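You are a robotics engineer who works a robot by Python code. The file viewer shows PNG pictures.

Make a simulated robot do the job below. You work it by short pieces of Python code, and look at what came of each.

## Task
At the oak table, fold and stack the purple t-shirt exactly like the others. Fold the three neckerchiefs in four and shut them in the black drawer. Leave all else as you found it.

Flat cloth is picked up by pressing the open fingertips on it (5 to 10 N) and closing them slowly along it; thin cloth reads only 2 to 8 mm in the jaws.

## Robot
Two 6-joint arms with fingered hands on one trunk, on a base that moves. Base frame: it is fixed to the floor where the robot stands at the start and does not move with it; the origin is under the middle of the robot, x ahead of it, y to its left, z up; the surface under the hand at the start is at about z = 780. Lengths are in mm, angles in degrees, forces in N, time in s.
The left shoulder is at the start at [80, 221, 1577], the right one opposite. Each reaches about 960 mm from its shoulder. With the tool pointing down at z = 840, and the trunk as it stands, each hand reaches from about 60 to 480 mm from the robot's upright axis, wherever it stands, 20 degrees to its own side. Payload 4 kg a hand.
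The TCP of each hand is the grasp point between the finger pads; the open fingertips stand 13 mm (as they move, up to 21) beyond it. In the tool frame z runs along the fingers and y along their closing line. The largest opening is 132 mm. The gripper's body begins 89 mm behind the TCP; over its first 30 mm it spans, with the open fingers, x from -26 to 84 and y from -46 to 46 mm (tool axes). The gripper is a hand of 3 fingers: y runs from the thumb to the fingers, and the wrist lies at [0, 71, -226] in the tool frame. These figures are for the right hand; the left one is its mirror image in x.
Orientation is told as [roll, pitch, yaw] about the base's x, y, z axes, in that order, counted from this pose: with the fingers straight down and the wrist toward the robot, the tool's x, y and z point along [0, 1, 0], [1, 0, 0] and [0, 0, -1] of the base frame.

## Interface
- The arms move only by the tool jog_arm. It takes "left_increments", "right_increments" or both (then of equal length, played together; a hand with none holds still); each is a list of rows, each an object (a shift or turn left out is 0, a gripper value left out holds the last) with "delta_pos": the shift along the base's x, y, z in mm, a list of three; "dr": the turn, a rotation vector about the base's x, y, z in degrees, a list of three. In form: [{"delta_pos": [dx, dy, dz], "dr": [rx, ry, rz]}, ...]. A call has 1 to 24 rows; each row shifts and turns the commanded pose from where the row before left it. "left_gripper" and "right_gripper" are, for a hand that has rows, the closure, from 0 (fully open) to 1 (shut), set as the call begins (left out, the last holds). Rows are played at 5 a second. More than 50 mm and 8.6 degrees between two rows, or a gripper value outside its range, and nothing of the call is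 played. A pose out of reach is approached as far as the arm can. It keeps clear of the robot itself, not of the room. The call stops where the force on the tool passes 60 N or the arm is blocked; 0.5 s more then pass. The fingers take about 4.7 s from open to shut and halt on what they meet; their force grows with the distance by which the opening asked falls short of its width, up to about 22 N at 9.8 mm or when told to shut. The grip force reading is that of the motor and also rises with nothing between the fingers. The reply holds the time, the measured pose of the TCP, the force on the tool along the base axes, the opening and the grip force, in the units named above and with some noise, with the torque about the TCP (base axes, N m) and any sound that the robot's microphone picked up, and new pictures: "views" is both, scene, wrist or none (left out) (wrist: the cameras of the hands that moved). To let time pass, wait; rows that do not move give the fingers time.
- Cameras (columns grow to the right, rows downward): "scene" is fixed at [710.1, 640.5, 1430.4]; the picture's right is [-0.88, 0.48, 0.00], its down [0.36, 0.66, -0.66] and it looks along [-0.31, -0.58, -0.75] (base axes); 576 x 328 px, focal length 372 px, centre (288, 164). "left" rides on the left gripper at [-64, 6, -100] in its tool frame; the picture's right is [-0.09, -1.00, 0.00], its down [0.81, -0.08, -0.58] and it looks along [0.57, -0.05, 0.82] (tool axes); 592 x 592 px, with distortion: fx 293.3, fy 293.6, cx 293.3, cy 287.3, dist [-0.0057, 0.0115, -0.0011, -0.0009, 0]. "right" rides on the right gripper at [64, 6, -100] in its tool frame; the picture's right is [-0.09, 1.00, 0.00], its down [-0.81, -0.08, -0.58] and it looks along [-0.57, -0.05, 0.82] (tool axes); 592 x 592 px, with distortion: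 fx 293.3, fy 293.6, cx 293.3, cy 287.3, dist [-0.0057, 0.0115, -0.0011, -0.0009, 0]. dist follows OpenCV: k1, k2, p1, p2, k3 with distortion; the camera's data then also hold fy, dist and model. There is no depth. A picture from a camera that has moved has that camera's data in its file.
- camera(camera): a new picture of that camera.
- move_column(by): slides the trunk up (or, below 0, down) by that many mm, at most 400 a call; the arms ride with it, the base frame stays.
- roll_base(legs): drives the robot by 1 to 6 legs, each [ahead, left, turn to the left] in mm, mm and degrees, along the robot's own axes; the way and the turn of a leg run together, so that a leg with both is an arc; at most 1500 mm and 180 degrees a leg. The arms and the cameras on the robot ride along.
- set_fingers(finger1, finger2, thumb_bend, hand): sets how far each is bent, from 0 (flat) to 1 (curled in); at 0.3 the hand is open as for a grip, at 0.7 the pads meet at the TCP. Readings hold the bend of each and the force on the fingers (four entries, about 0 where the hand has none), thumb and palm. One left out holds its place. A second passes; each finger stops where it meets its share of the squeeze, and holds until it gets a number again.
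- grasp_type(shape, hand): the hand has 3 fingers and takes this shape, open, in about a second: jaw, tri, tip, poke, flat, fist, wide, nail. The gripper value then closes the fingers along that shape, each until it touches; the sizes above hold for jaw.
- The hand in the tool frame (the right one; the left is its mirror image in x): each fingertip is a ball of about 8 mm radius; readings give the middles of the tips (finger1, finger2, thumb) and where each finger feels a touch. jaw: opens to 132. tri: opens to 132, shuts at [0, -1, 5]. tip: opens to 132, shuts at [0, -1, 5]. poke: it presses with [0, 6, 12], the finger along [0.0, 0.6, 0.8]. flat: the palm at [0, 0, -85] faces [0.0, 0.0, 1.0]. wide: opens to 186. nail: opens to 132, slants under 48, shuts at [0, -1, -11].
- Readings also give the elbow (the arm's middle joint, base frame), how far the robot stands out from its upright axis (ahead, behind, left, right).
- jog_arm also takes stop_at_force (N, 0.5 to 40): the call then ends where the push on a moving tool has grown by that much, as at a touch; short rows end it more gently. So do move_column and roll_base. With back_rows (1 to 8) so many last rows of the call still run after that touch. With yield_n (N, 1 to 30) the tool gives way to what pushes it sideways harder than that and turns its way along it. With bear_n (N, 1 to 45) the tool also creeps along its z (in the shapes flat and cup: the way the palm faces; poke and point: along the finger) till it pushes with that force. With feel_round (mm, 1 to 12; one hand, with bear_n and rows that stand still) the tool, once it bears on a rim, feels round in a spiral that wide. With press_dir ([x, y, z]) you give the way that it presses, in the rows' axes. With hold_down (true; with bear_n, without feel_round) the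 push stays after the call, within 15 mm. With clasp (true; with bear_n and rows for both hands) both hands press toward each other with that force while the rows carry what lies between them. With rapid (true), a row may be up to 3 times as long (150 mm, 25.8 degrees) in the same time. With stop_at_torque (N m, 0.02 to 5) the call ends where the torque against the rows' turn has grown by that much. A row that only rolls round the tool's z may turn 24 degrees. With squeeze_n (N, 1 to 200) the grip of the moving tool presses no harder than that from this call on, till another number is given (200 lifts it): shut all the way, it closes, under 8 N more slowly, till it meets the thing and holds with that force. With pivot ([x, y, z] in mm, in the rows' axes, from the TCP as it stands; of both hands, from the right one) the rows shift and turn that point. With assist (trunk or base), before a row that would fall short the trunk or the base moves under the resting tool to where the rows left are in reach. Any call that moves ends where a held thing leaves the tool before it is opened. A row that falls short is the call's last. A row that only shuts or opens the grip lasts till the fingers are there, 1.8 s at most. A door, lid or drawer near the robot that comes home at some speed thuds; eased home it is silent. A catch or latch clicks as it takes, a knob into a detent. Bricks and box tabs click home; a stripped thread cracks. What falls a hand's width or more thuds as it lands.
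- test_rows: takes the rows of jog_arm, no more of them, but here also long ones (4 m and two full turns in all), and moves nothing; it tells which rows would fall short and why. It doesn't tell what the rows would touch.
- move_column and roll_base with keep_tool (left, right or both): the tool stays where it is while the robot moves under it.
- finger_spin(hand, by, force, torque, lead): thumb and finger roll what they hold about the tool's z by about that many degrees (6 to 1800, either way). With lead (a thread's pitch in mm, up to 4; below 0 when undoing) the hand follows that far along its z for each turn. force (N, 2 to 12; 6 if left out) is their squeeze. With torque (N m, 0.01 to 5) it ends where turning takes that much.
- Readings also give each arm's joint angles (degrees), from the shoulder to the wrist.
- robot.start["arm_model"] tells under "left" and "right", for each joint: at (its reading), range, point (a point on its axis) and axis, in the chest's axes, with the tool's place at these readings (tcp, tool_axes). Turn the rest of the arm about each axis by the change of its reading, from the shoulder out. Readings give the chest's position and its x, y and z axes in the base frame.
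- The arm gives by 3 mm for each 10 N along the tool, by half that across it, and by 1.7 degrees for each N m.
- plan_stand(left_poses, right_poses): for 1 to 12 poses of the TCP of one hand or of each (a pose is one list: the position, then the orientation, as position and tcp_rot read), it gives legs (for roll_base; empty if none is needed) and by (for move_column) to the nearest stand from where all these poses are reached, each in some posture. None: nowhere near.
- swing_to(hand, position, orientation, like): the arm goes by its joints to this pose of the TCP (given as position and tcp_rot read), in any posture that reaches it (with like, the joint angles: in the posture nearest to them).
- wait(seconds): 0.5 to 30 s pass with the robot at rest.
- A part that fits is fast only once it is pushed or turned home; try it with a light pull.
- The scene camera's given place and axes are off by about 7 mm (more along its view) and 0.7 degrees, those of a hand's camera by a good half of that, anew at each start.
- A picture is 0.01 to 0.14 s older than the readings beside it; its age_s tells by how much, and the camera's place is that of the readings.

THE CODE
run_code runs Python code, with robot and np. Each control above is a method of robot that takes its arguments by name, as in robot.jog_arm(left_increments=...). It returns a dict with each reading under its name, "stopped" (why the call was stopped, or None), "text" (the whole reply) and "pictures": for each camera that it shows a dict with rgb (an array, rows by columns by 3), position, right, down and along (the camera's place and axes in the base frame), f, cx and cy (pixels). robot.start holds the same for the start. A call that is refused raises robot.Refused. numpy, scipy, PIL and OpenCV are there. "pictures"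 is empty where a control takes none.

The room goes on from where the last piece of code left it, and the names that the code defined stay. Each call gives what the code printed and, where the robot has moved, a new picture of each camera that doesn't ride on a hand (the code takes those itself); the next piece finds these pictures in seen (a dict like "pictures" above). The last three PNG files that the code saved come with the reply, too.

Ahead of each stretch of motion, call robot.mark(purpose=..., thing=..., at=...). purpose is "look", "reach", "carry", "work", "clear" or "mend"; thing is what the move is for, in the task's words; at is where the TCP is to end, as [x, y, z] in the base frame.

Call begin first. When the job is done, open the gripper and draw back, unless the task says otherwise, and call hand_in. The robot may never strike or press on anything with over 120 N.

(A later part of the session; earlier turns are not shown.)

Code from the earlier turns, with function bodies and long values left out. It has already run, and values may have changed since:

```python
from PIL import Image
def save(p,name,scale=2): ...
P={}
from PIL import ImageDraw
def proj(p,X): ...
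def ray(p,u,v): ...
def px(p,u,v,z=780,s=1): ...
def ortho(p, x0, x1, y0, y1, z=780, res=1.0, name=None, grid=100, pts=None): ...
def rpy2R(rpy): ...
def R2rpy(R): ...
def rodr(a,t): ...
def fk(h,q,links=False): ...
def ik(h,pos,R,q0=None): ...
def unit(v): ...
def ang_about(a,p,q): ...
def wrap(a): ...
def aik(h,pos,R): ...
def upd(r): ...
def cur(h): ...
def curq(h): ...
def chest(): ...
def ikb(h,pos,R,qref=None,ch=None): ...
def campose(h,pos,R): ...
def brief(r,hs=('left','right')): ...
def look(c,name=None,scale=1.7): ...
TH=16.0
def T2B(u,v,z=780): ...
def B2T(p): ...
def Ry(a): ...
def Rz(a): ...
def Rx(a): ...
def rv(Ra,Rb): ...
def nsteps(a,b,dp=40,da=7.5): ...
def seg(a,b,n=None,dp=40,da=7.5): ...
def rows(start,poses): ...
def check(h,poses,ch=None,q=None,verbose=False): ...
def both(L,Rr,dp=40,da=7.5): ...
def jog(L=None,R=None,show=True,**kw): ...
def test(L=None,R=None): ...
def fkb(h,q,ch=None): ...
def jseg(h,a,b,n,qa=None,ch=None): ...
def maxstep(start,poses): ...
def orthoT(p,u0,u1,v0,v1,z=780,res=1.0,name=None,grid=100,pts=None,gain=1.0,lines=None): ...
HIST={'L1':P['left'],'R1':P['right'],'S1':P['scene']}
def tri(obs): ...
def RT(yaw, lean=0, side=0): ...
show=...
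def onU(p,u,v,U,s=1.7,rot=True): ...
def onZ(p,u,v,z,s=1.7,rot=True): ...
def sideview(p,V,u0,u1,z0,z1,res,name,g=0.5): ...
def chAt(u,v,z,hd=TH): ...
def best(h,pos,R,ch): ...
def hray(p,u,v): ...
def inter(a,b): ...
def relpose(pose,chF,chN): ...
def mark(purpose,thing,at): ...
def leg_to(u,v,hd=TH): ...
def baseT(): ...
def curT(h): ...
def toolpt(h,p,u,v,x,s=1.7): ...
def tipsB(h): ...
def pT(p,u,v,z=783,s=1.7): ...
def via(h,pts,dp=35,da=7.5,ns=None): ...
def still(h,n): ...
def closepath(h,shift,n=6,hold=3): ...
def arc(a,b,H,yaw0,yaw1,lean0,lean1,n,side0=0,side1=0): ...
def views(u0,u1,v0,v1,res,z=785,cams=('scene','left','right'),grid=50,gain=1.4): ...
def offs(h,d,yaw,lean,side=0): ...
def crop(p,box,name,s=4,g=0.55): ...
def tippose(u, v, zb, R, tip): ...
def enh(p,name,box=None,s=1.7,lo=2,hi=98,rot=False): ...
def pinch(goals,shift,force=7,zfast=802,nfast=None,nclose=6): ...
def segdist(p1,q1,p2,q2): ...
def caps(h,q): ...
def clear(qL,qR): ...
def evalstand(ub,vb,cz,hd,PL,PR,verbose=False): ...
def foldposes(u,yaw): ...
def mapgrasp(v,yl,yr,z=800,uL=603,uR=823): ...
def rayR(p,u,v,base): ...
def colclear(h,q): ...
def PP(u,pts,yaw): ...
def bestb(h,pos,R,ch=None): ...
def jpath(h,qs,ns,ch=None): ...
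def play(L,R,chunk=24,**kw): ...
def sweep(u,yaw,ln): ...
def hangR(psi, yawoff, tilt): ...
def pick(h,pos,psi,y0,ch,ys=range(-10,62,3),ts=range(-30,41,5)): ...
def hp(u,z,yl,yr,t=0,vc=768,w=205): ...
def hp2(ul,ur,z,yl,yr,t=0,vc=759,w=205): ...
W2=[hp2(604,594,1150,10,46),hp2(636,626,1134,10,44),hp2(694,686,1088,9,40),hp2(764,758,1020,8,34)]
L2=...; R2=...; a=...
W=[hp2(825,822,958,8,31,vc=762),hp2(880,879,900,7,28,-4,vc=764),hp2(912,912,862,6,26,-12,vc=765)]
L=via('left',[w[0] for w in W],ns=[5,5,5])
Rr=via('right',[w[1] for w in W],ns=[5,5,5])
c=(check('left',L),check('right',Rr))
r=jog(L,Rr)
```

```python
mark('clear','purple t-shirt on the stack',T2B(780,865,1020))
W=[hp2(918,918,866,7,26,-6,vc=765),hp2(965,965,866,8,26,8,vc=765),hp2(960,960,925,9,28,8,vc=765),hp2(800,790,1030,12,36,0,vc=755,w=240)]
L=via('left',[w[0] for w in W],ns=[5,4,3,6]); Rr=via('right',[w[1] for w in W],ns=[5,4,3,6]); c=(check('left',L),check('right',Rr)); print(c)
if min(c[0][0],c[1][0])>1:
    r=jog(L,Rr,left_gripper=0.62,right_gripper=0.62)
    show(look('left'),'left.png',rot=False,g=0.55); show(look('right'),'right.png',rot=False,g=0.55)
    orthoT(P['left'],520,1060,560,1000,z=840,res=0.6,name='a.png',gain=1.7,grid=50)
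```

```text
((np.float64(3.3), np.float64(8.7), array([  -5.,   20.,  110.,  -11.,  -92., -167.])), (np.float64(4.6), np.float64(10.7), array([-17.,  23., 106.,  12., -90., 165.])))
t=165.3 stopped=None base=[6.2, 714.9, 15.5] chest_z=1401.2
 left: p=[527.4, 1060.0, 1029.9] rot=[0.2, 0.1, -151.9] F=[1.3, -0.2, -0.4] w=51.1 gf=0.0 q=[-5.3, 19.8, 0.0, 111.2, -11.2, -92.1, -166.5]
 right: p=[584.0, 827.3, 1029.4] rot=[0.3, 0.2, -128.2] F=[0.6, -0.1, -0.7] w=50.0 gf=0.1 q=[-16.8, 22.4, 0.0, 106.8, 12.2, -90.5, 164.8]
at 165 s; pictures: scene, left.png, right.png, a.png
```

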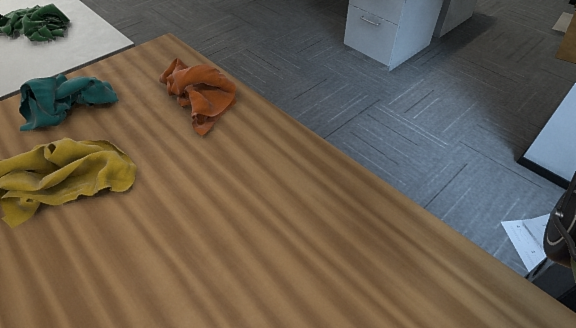

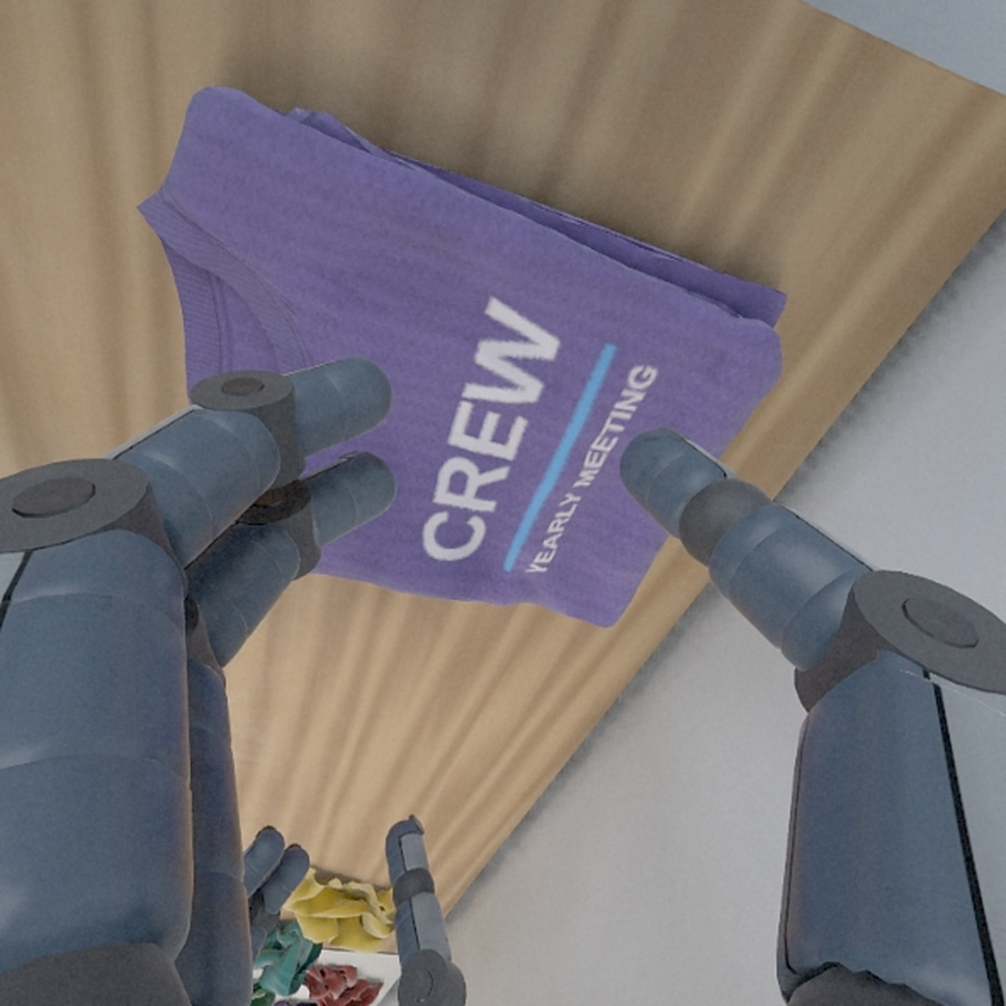

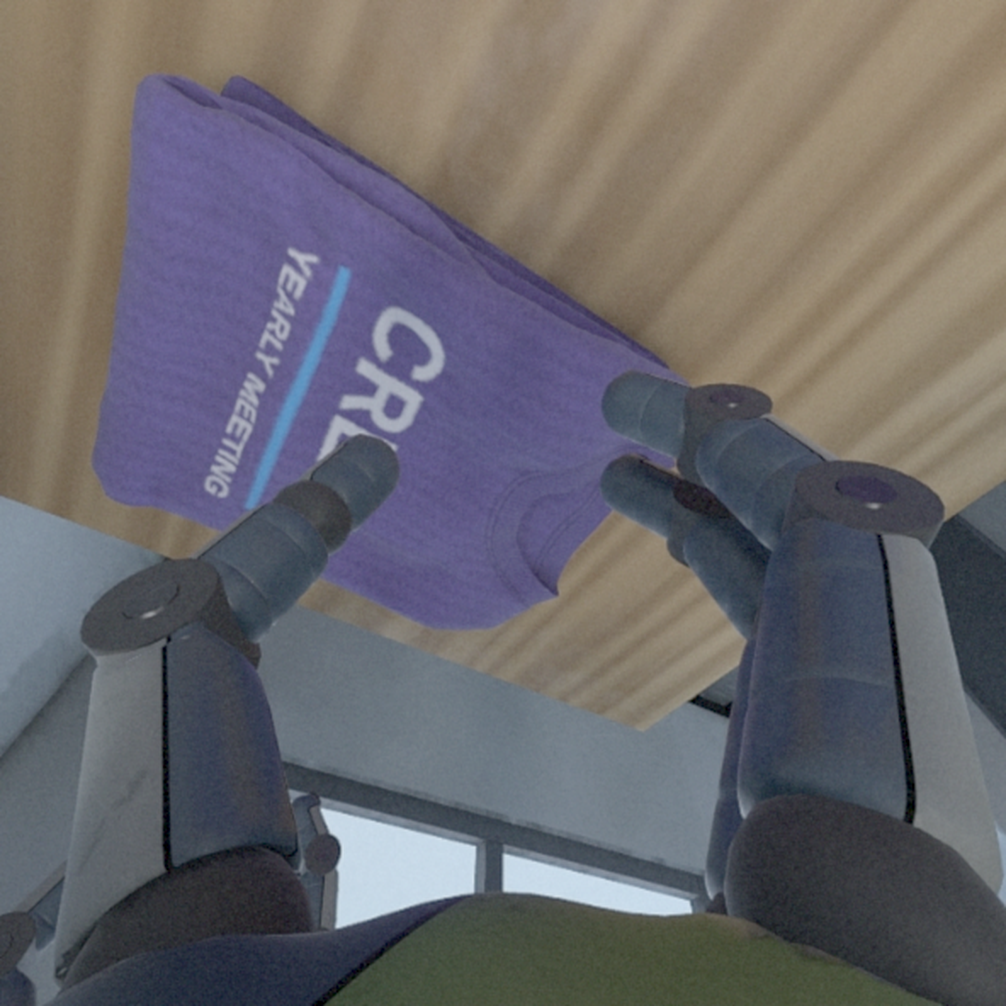

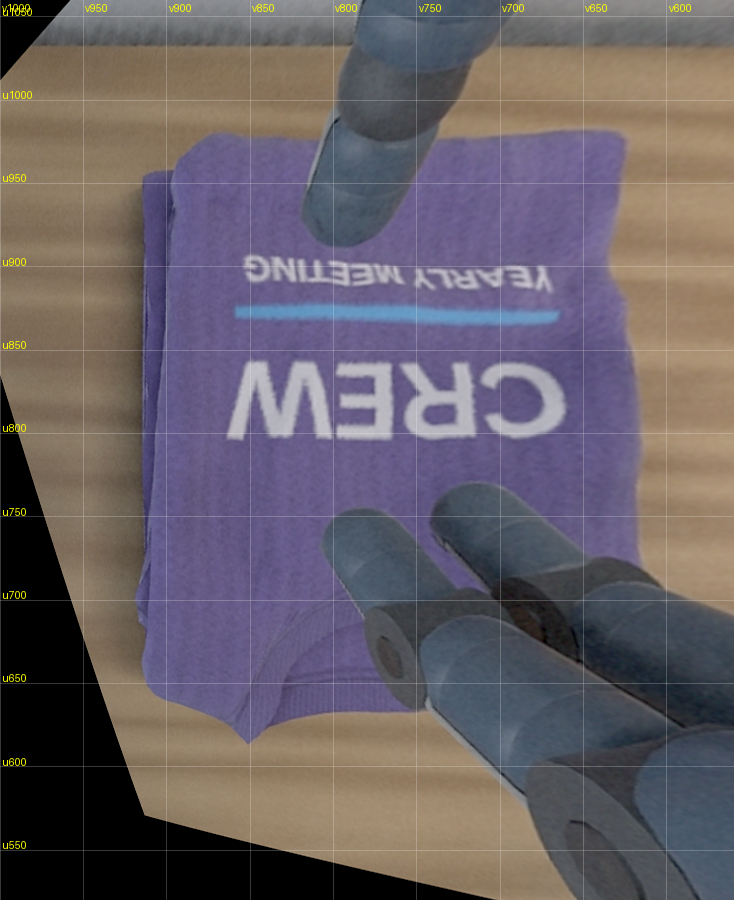

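```python
S=look('scene')
def avgpic(c,n=6):
    ps=[robot.camera(camera=c)['pictures'][c] for i in range(n)]; p=dict(ps[-1]); p['rgb']=np.mean([q['rgb'].astype(float) for q in ps],0).round().astype(np.uint8); P[c]=p; return p
S=avgpic('scene')
crop(S,(0,45,260,235),'a.png',5.5,0.7)
crop(HIST['R1'],(230,120,520,290),'b.png',5,0.7)
crop(HIST['R0'],(160,110,380,420),'c.png',3.3,0.7)
```

```text
at 165 s; pictures: a.png, b.png, c.png
```

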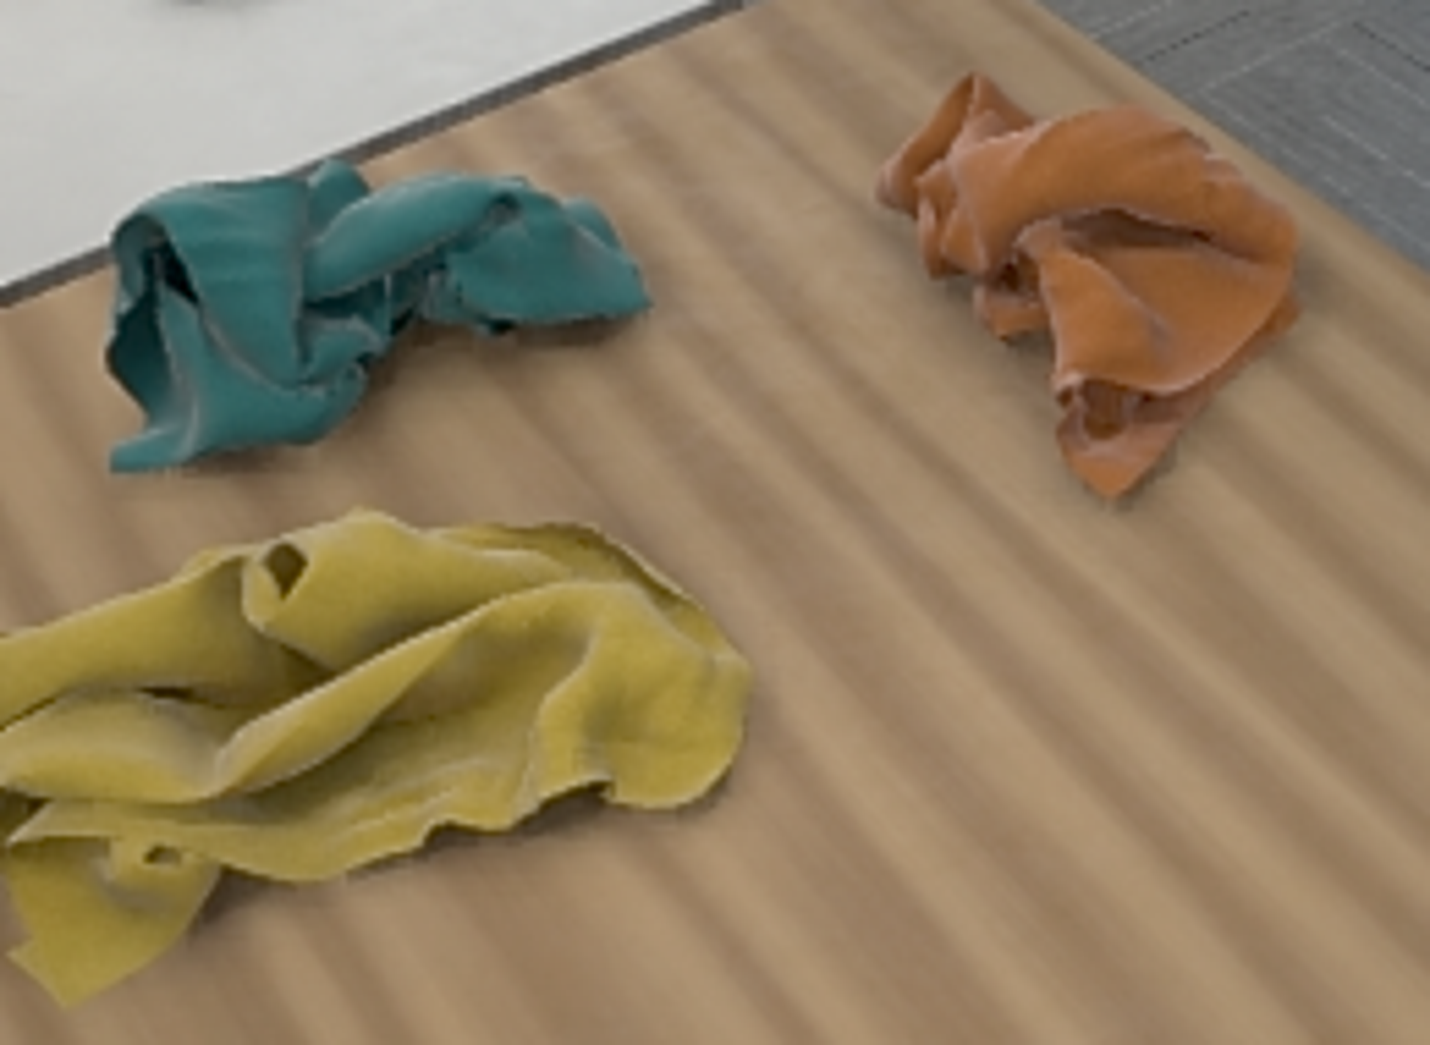

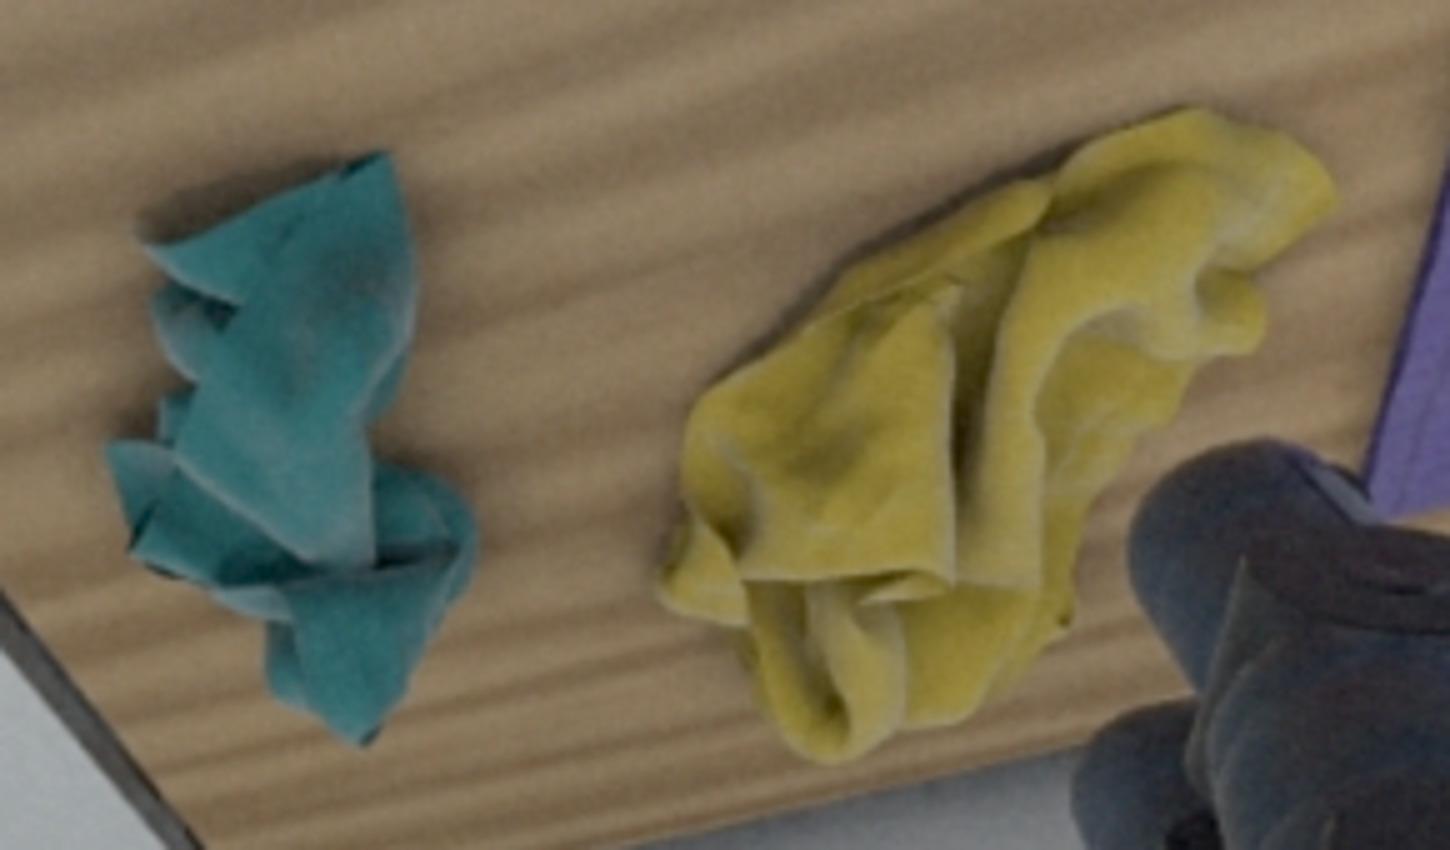

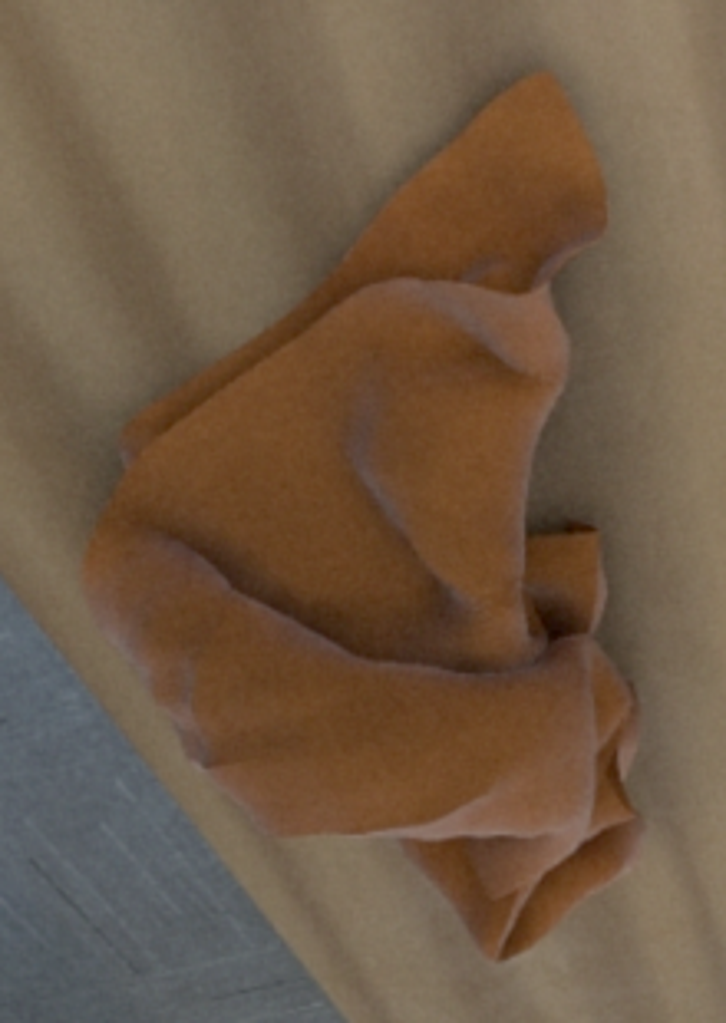

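```python
mark('reach','yellow neckerchief',T2B(820,-200,1030))
r=upd(robot.roll_base(legs=[leg_to(250,-250,TH)])); brief(r); print(baseT(),curT('left'),curT('right'))
show(avgpic('left',3),'left.png',rot=False,g=0.7); show(avgpic('right',3),'right.png',rot=False,g=0.7)
orthoT(P['left'],650,1100,-550,-100,z=795,res=0.45,name='a.png',gain=1.3,grid=50)
```

```text
t=170.1 stopped=None base=[303.1, -173.4, 15.4] chest_z=1401.2
 left: p=[828.8, 173.2, 1030.2] rot=[0.1, 0.0, -152.1] F=[0.5, -0.8, -0.4] w=51.1 gf=0.1 q=[-5.2, 19.9, 0.0, 111.1, -11.2, -92.2, -166.7]
 right: p=[884.5, -60.3, 1029.9] rot=[0.1, 0.2, -128.4] F=[-0.6, -0.1, -0.4] w=50.0 gf=0.0 q=[-16.8, 22.5, 0.0, 106.9, 12.2, -90.7, 164.9]
(array([ 244., -250.]), 15.4) [ 844.4  -62.  1030.2] [ 833.6 -301.8 1029.9]
at 170 s; pictures: scene, left.png, right.png, a.png
```

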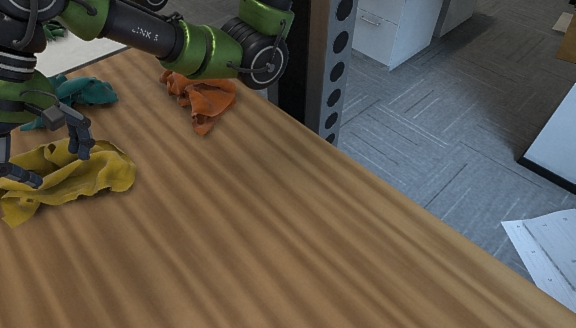

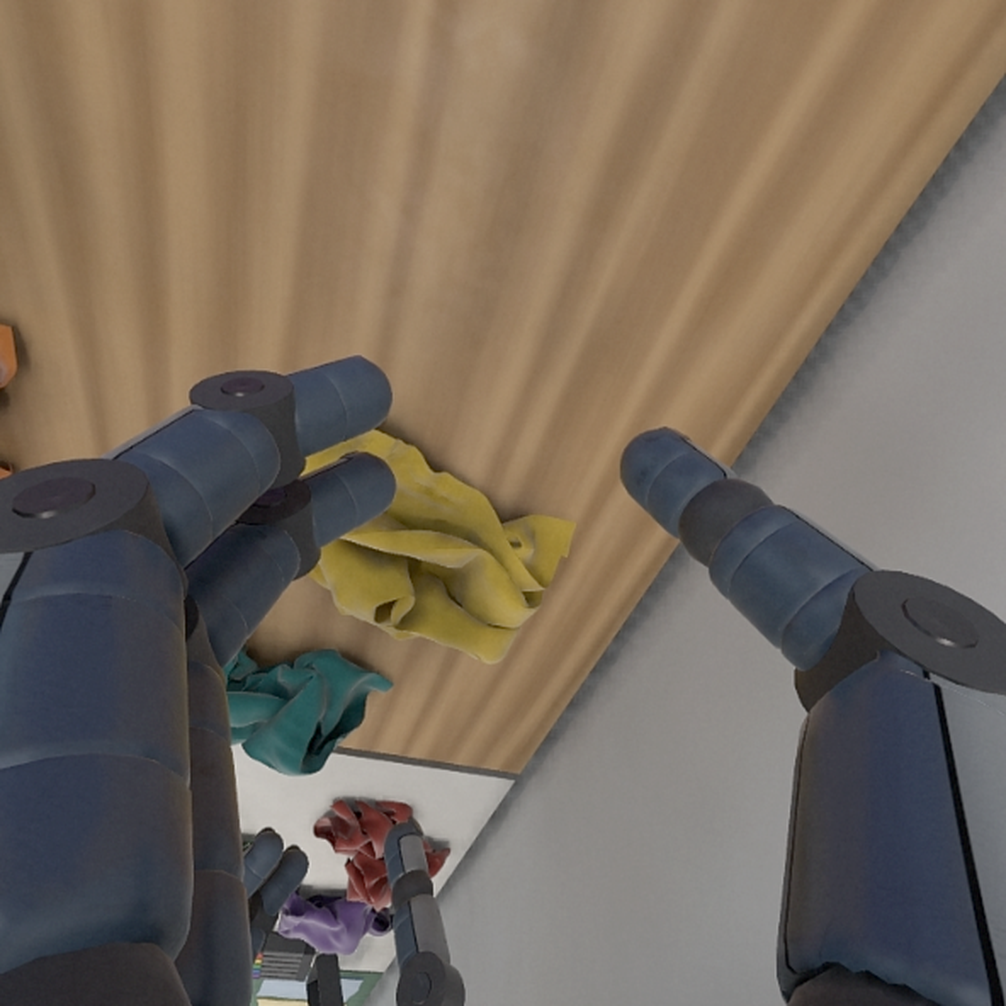

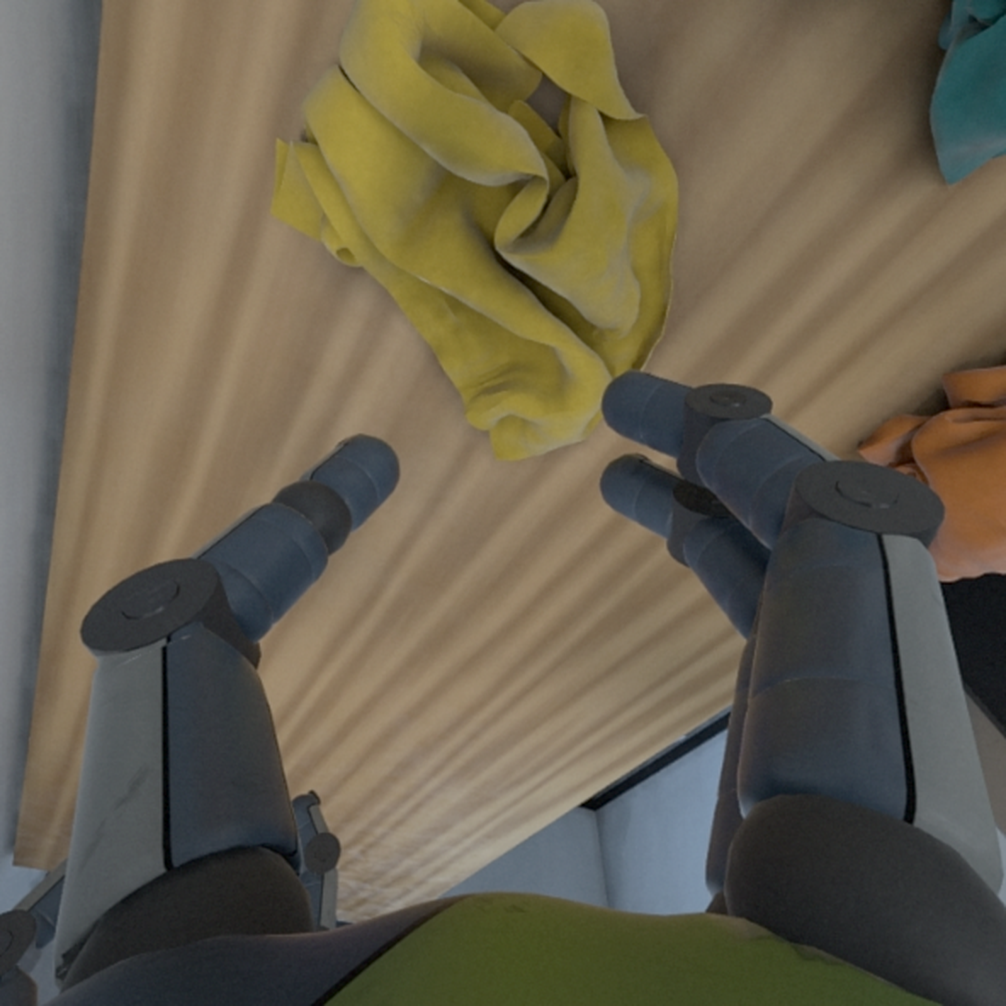

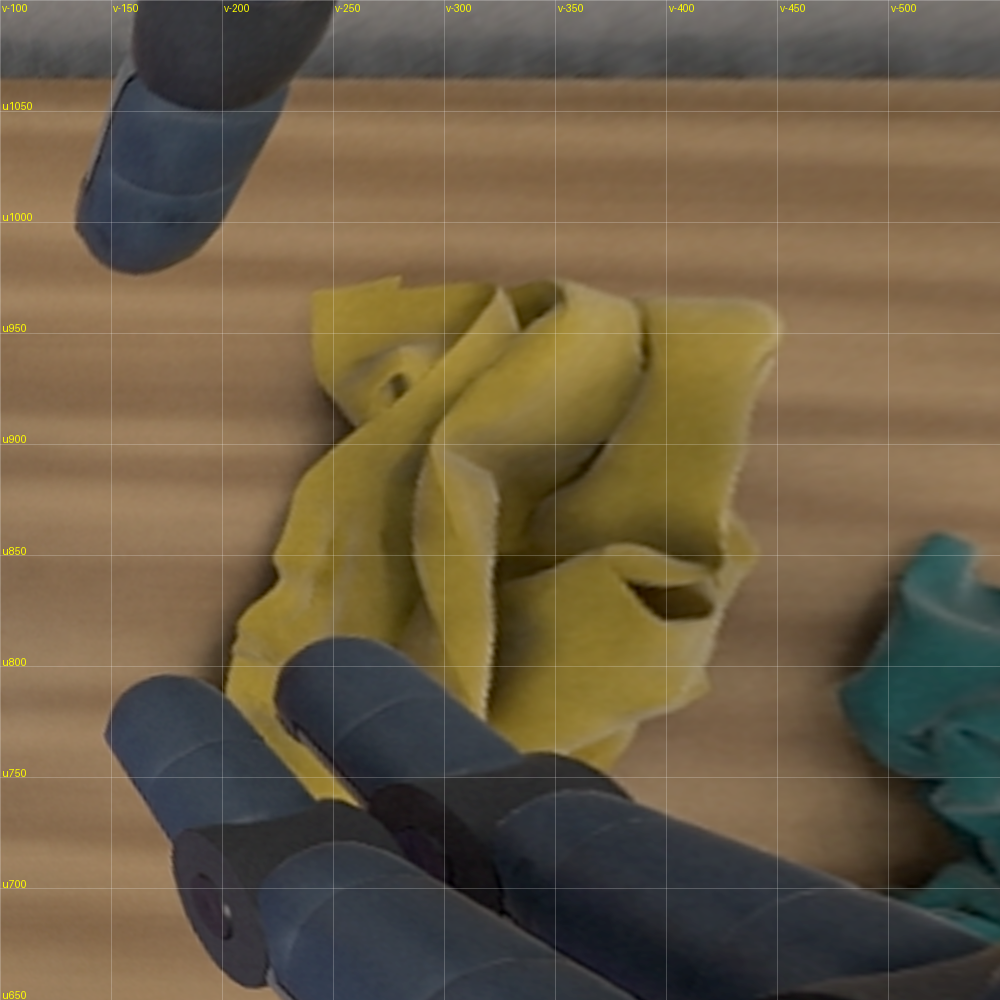

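```python
HIST['Y_L']=P['left'];HIST['Y_R']=P['right']
orthoT(P['right'],680,1010,-480,-140,z=795,res=0.3,name='a.png',gain=1.3,grid=50)
crop(P['right'],(150,0,410,280),'b.png',4,0.75)
crop(HIST['R3'],(0,0,480,120),'c.png',3,0.75)
```

```text
at 170 s; pictures: a.png, b.png, c.png
```

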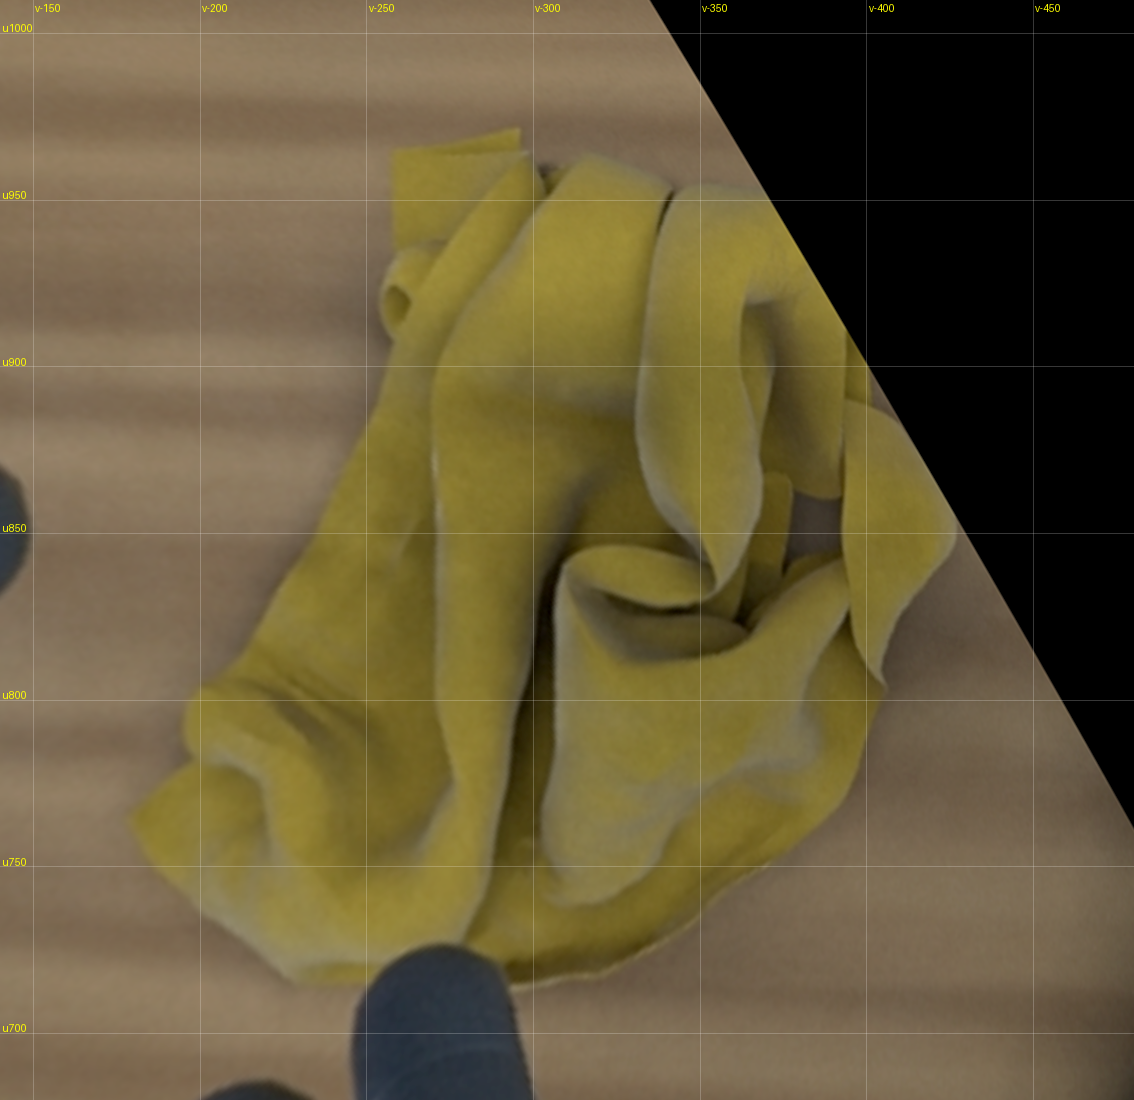

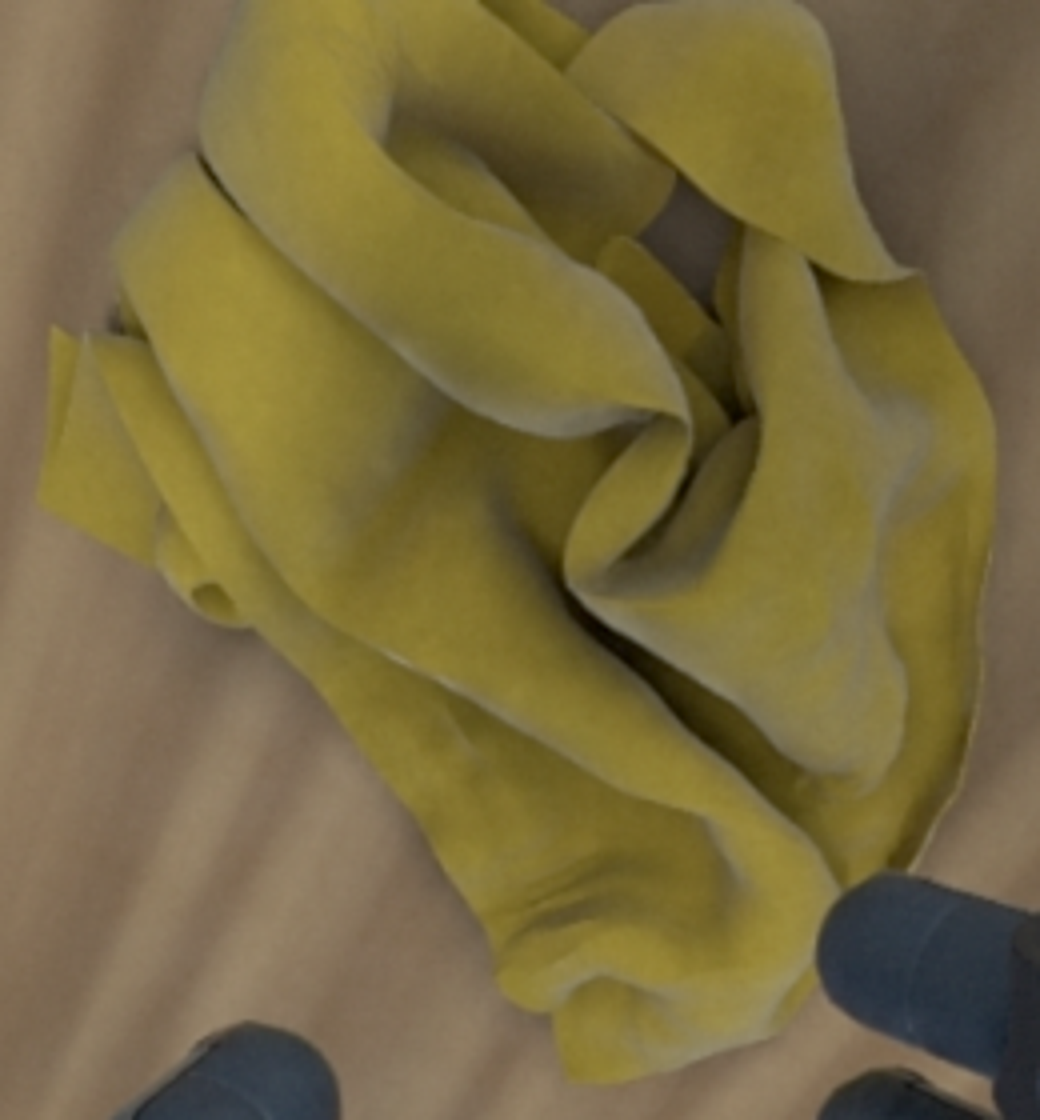

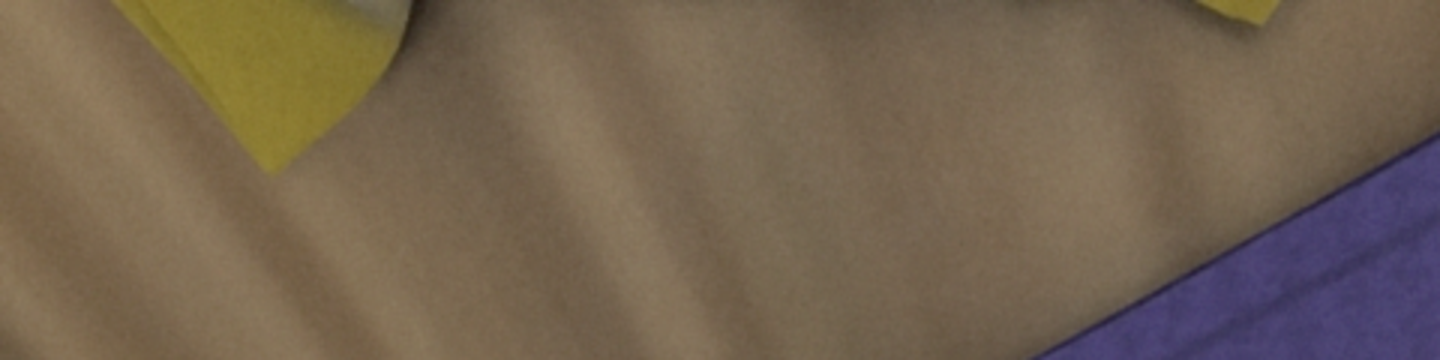

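```python
def rayO(p,u,v,z):  # ray through a point picked in an ortho map
    uv=proj(p,T2B(u,v,z)); return (p,uv[0],uv[1],1)
X,e=tri([rayO(P['right'],804,-405,795),rayO(P['left'],790,-419,795)]); print(np.round(B2T(X)),e)
X2,e=tri([rayO(P['right'],850,-426,795),rayO(P['left'],851,-442,795)]); print(np.round(B2T(X2)),e)
X3,e=tri([rayO(P['right'],972,-296,795),rayO(P['left'],976,-281,795)]); print(np.round(B2T(X3)),e)
def marks(p,pts,box,name,s=6,g=0.7):
    crop(p,box,name,s,g); I=Image.open(name); D=ImageDraw.Draw(I)
    for i,X in enumerate(pts):
        u,v=(proj(p,X)+0.5-np.array(box[:2]))*s; D.ellipse([u-5,v-5,u+5,v+5],outline='red'); D.text((u+6,v-6),str(i),fill='red')
    I.save(name)
marks(HIST['R1'],[X,X2,X3],(340,130,510,285),'a.png'); marks(HIST['R2'],[X,X2,X3],(345,305,465,395),'b.png',9); marks(P['left'],[X,X2,X3],(170,240,350,400),'c.png')
```

```text
[ 798. -404.  805.] [np.float64(7.4), np.float64(7.4)]
[ 850. -423.  809.] [np.float64(0.4), np.float64(0.4)]
[ 980. -293.  780.] [np.float64(2.8), np.float64(2.8)]
at 170 s; pictures: a.png, b.png, c.png
```

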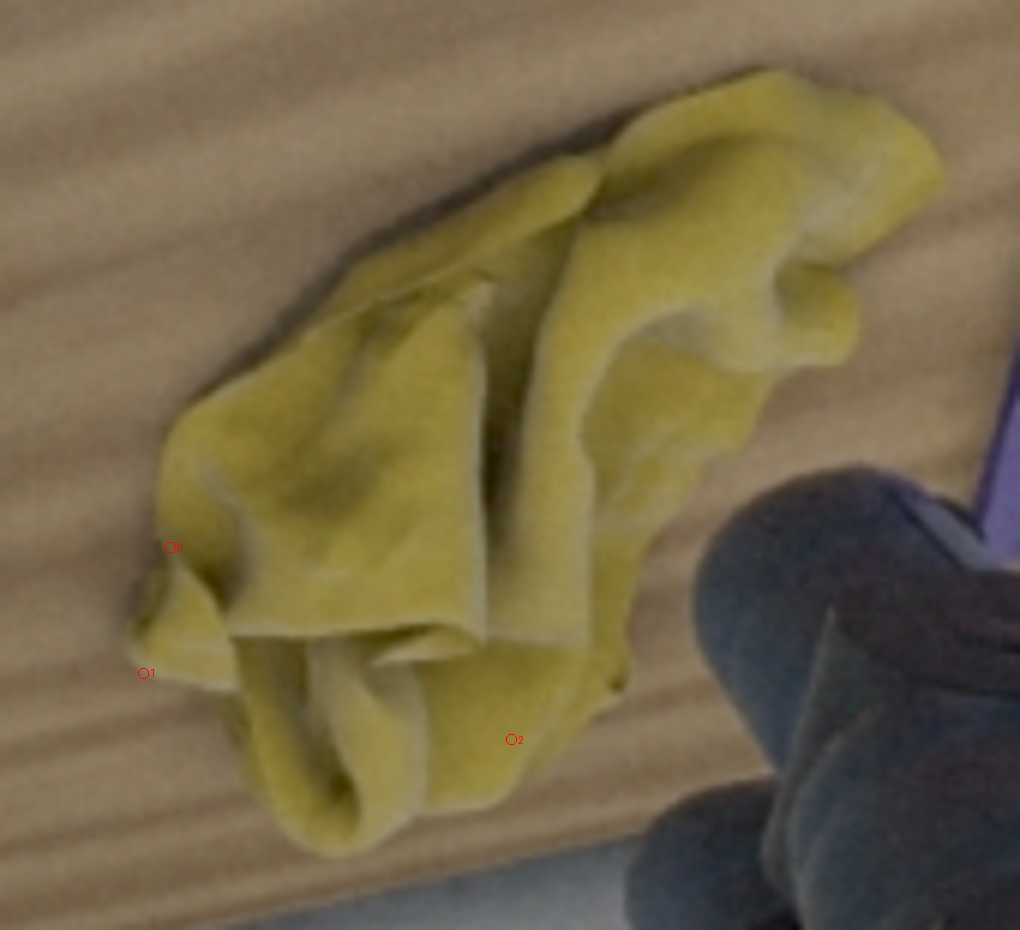

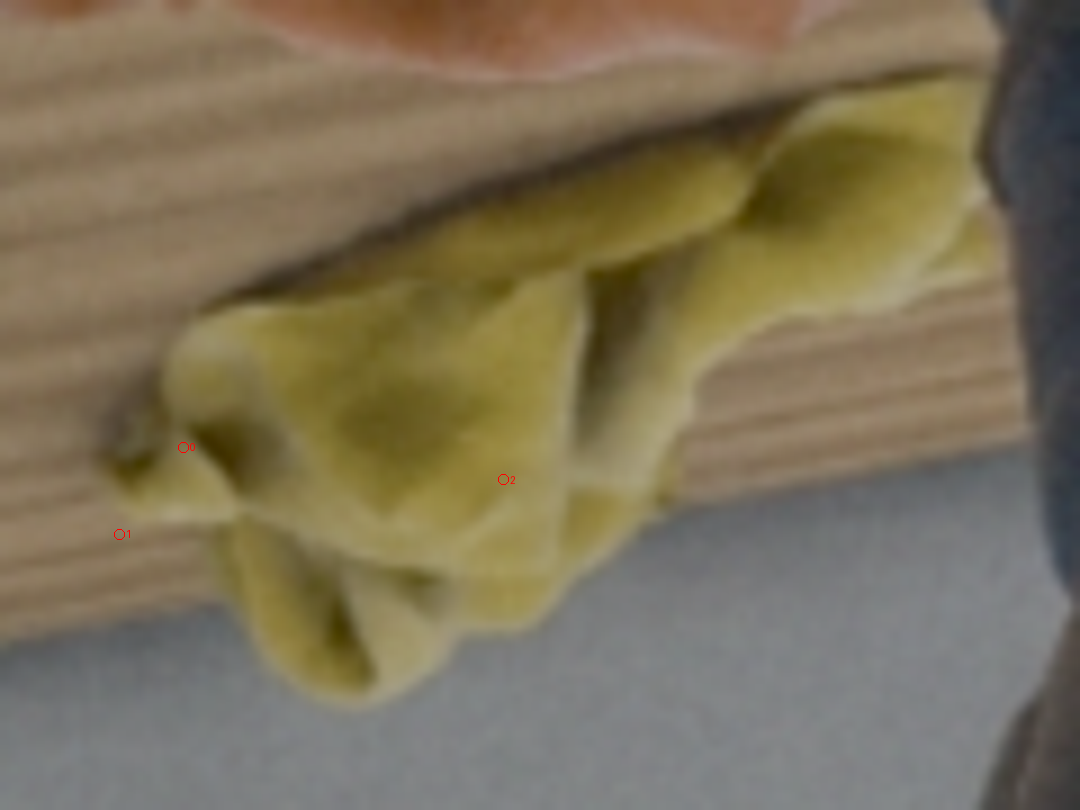

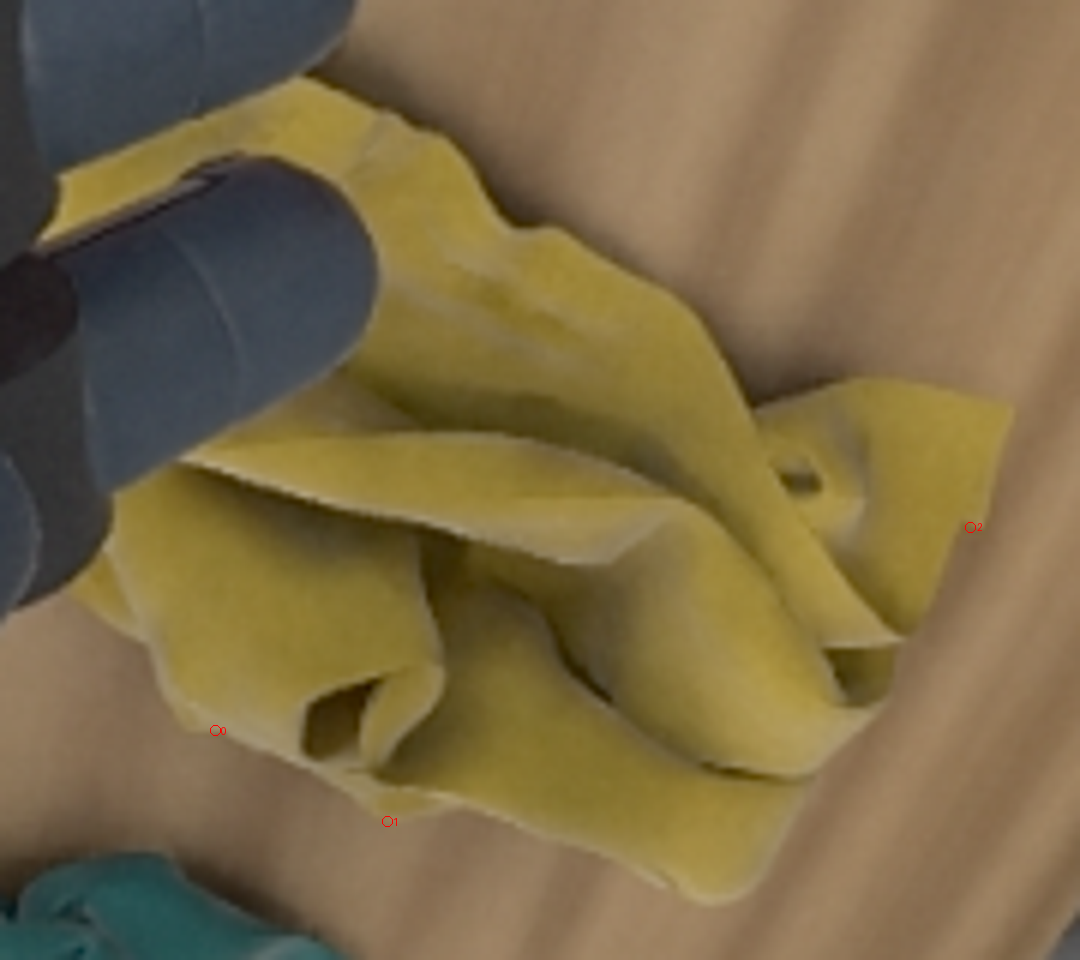

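```python
mark('reach','corner of the yellow neckerchief',T2B(949,-270,795))
r=upd(robot.move_column(by=-75))
L=seg(cur('left'),(T2B(945,-265,865),RT(-165)),9); Rr=seg(cur('right'),(T2B(680,-520,960),RT(-150)),9)
print(check('left',L),check('right',Rr),ikb('left',T2B(949,-270,793),RT(-165)))
r=jog(L,Rr,left_gripper=0.8)
orthoT(avgpic('left',3),880,1020,-360,-200,z=782,res=0.2,name='a.png',gain=1.3,grid=20); show(P['left'],'left.png',rot=False,g=0.7)
```

```text
(np.float64(8.2), np.float64(7.6), array([ -24.,   38.,   64.,  -26.,  -71., -139.])) (np.float64(7.9), np.float64(4.9), array([  15.,    3.,  136.,   29., -106.,  151.])) (array([ -24.33786661,   39.93850254,   48.98328053,  -28.55310925,
        -59.50922063, -131.92138475]), np.float64(40.07861524609524))
t=174.8 stopped=None base=[303.0, -173.1, 15.4] chest_z=1325.8
 left: p=[981.8, 5.2, 864.4] rot=[-0.1, 0.2, -149.1] F=[0.3, 0.0, 0.5] w=25.6 gf=0.0 q=[-24.3, 37.8, 0.0, 65.0, -25.8, -71.5, -138.9]
 right: p=[798.1, -312.4, 959.8] rot=[0.1, 0.0, -133.8] F=[-0.8, 0.5, 0.3] w=50.0 gf=0.1 q=[15.1, 2.3, 0.0, 136.9, 28.7, -106.5, 150.5]
at 175 s; pictures: scene, a.png, left.png
```

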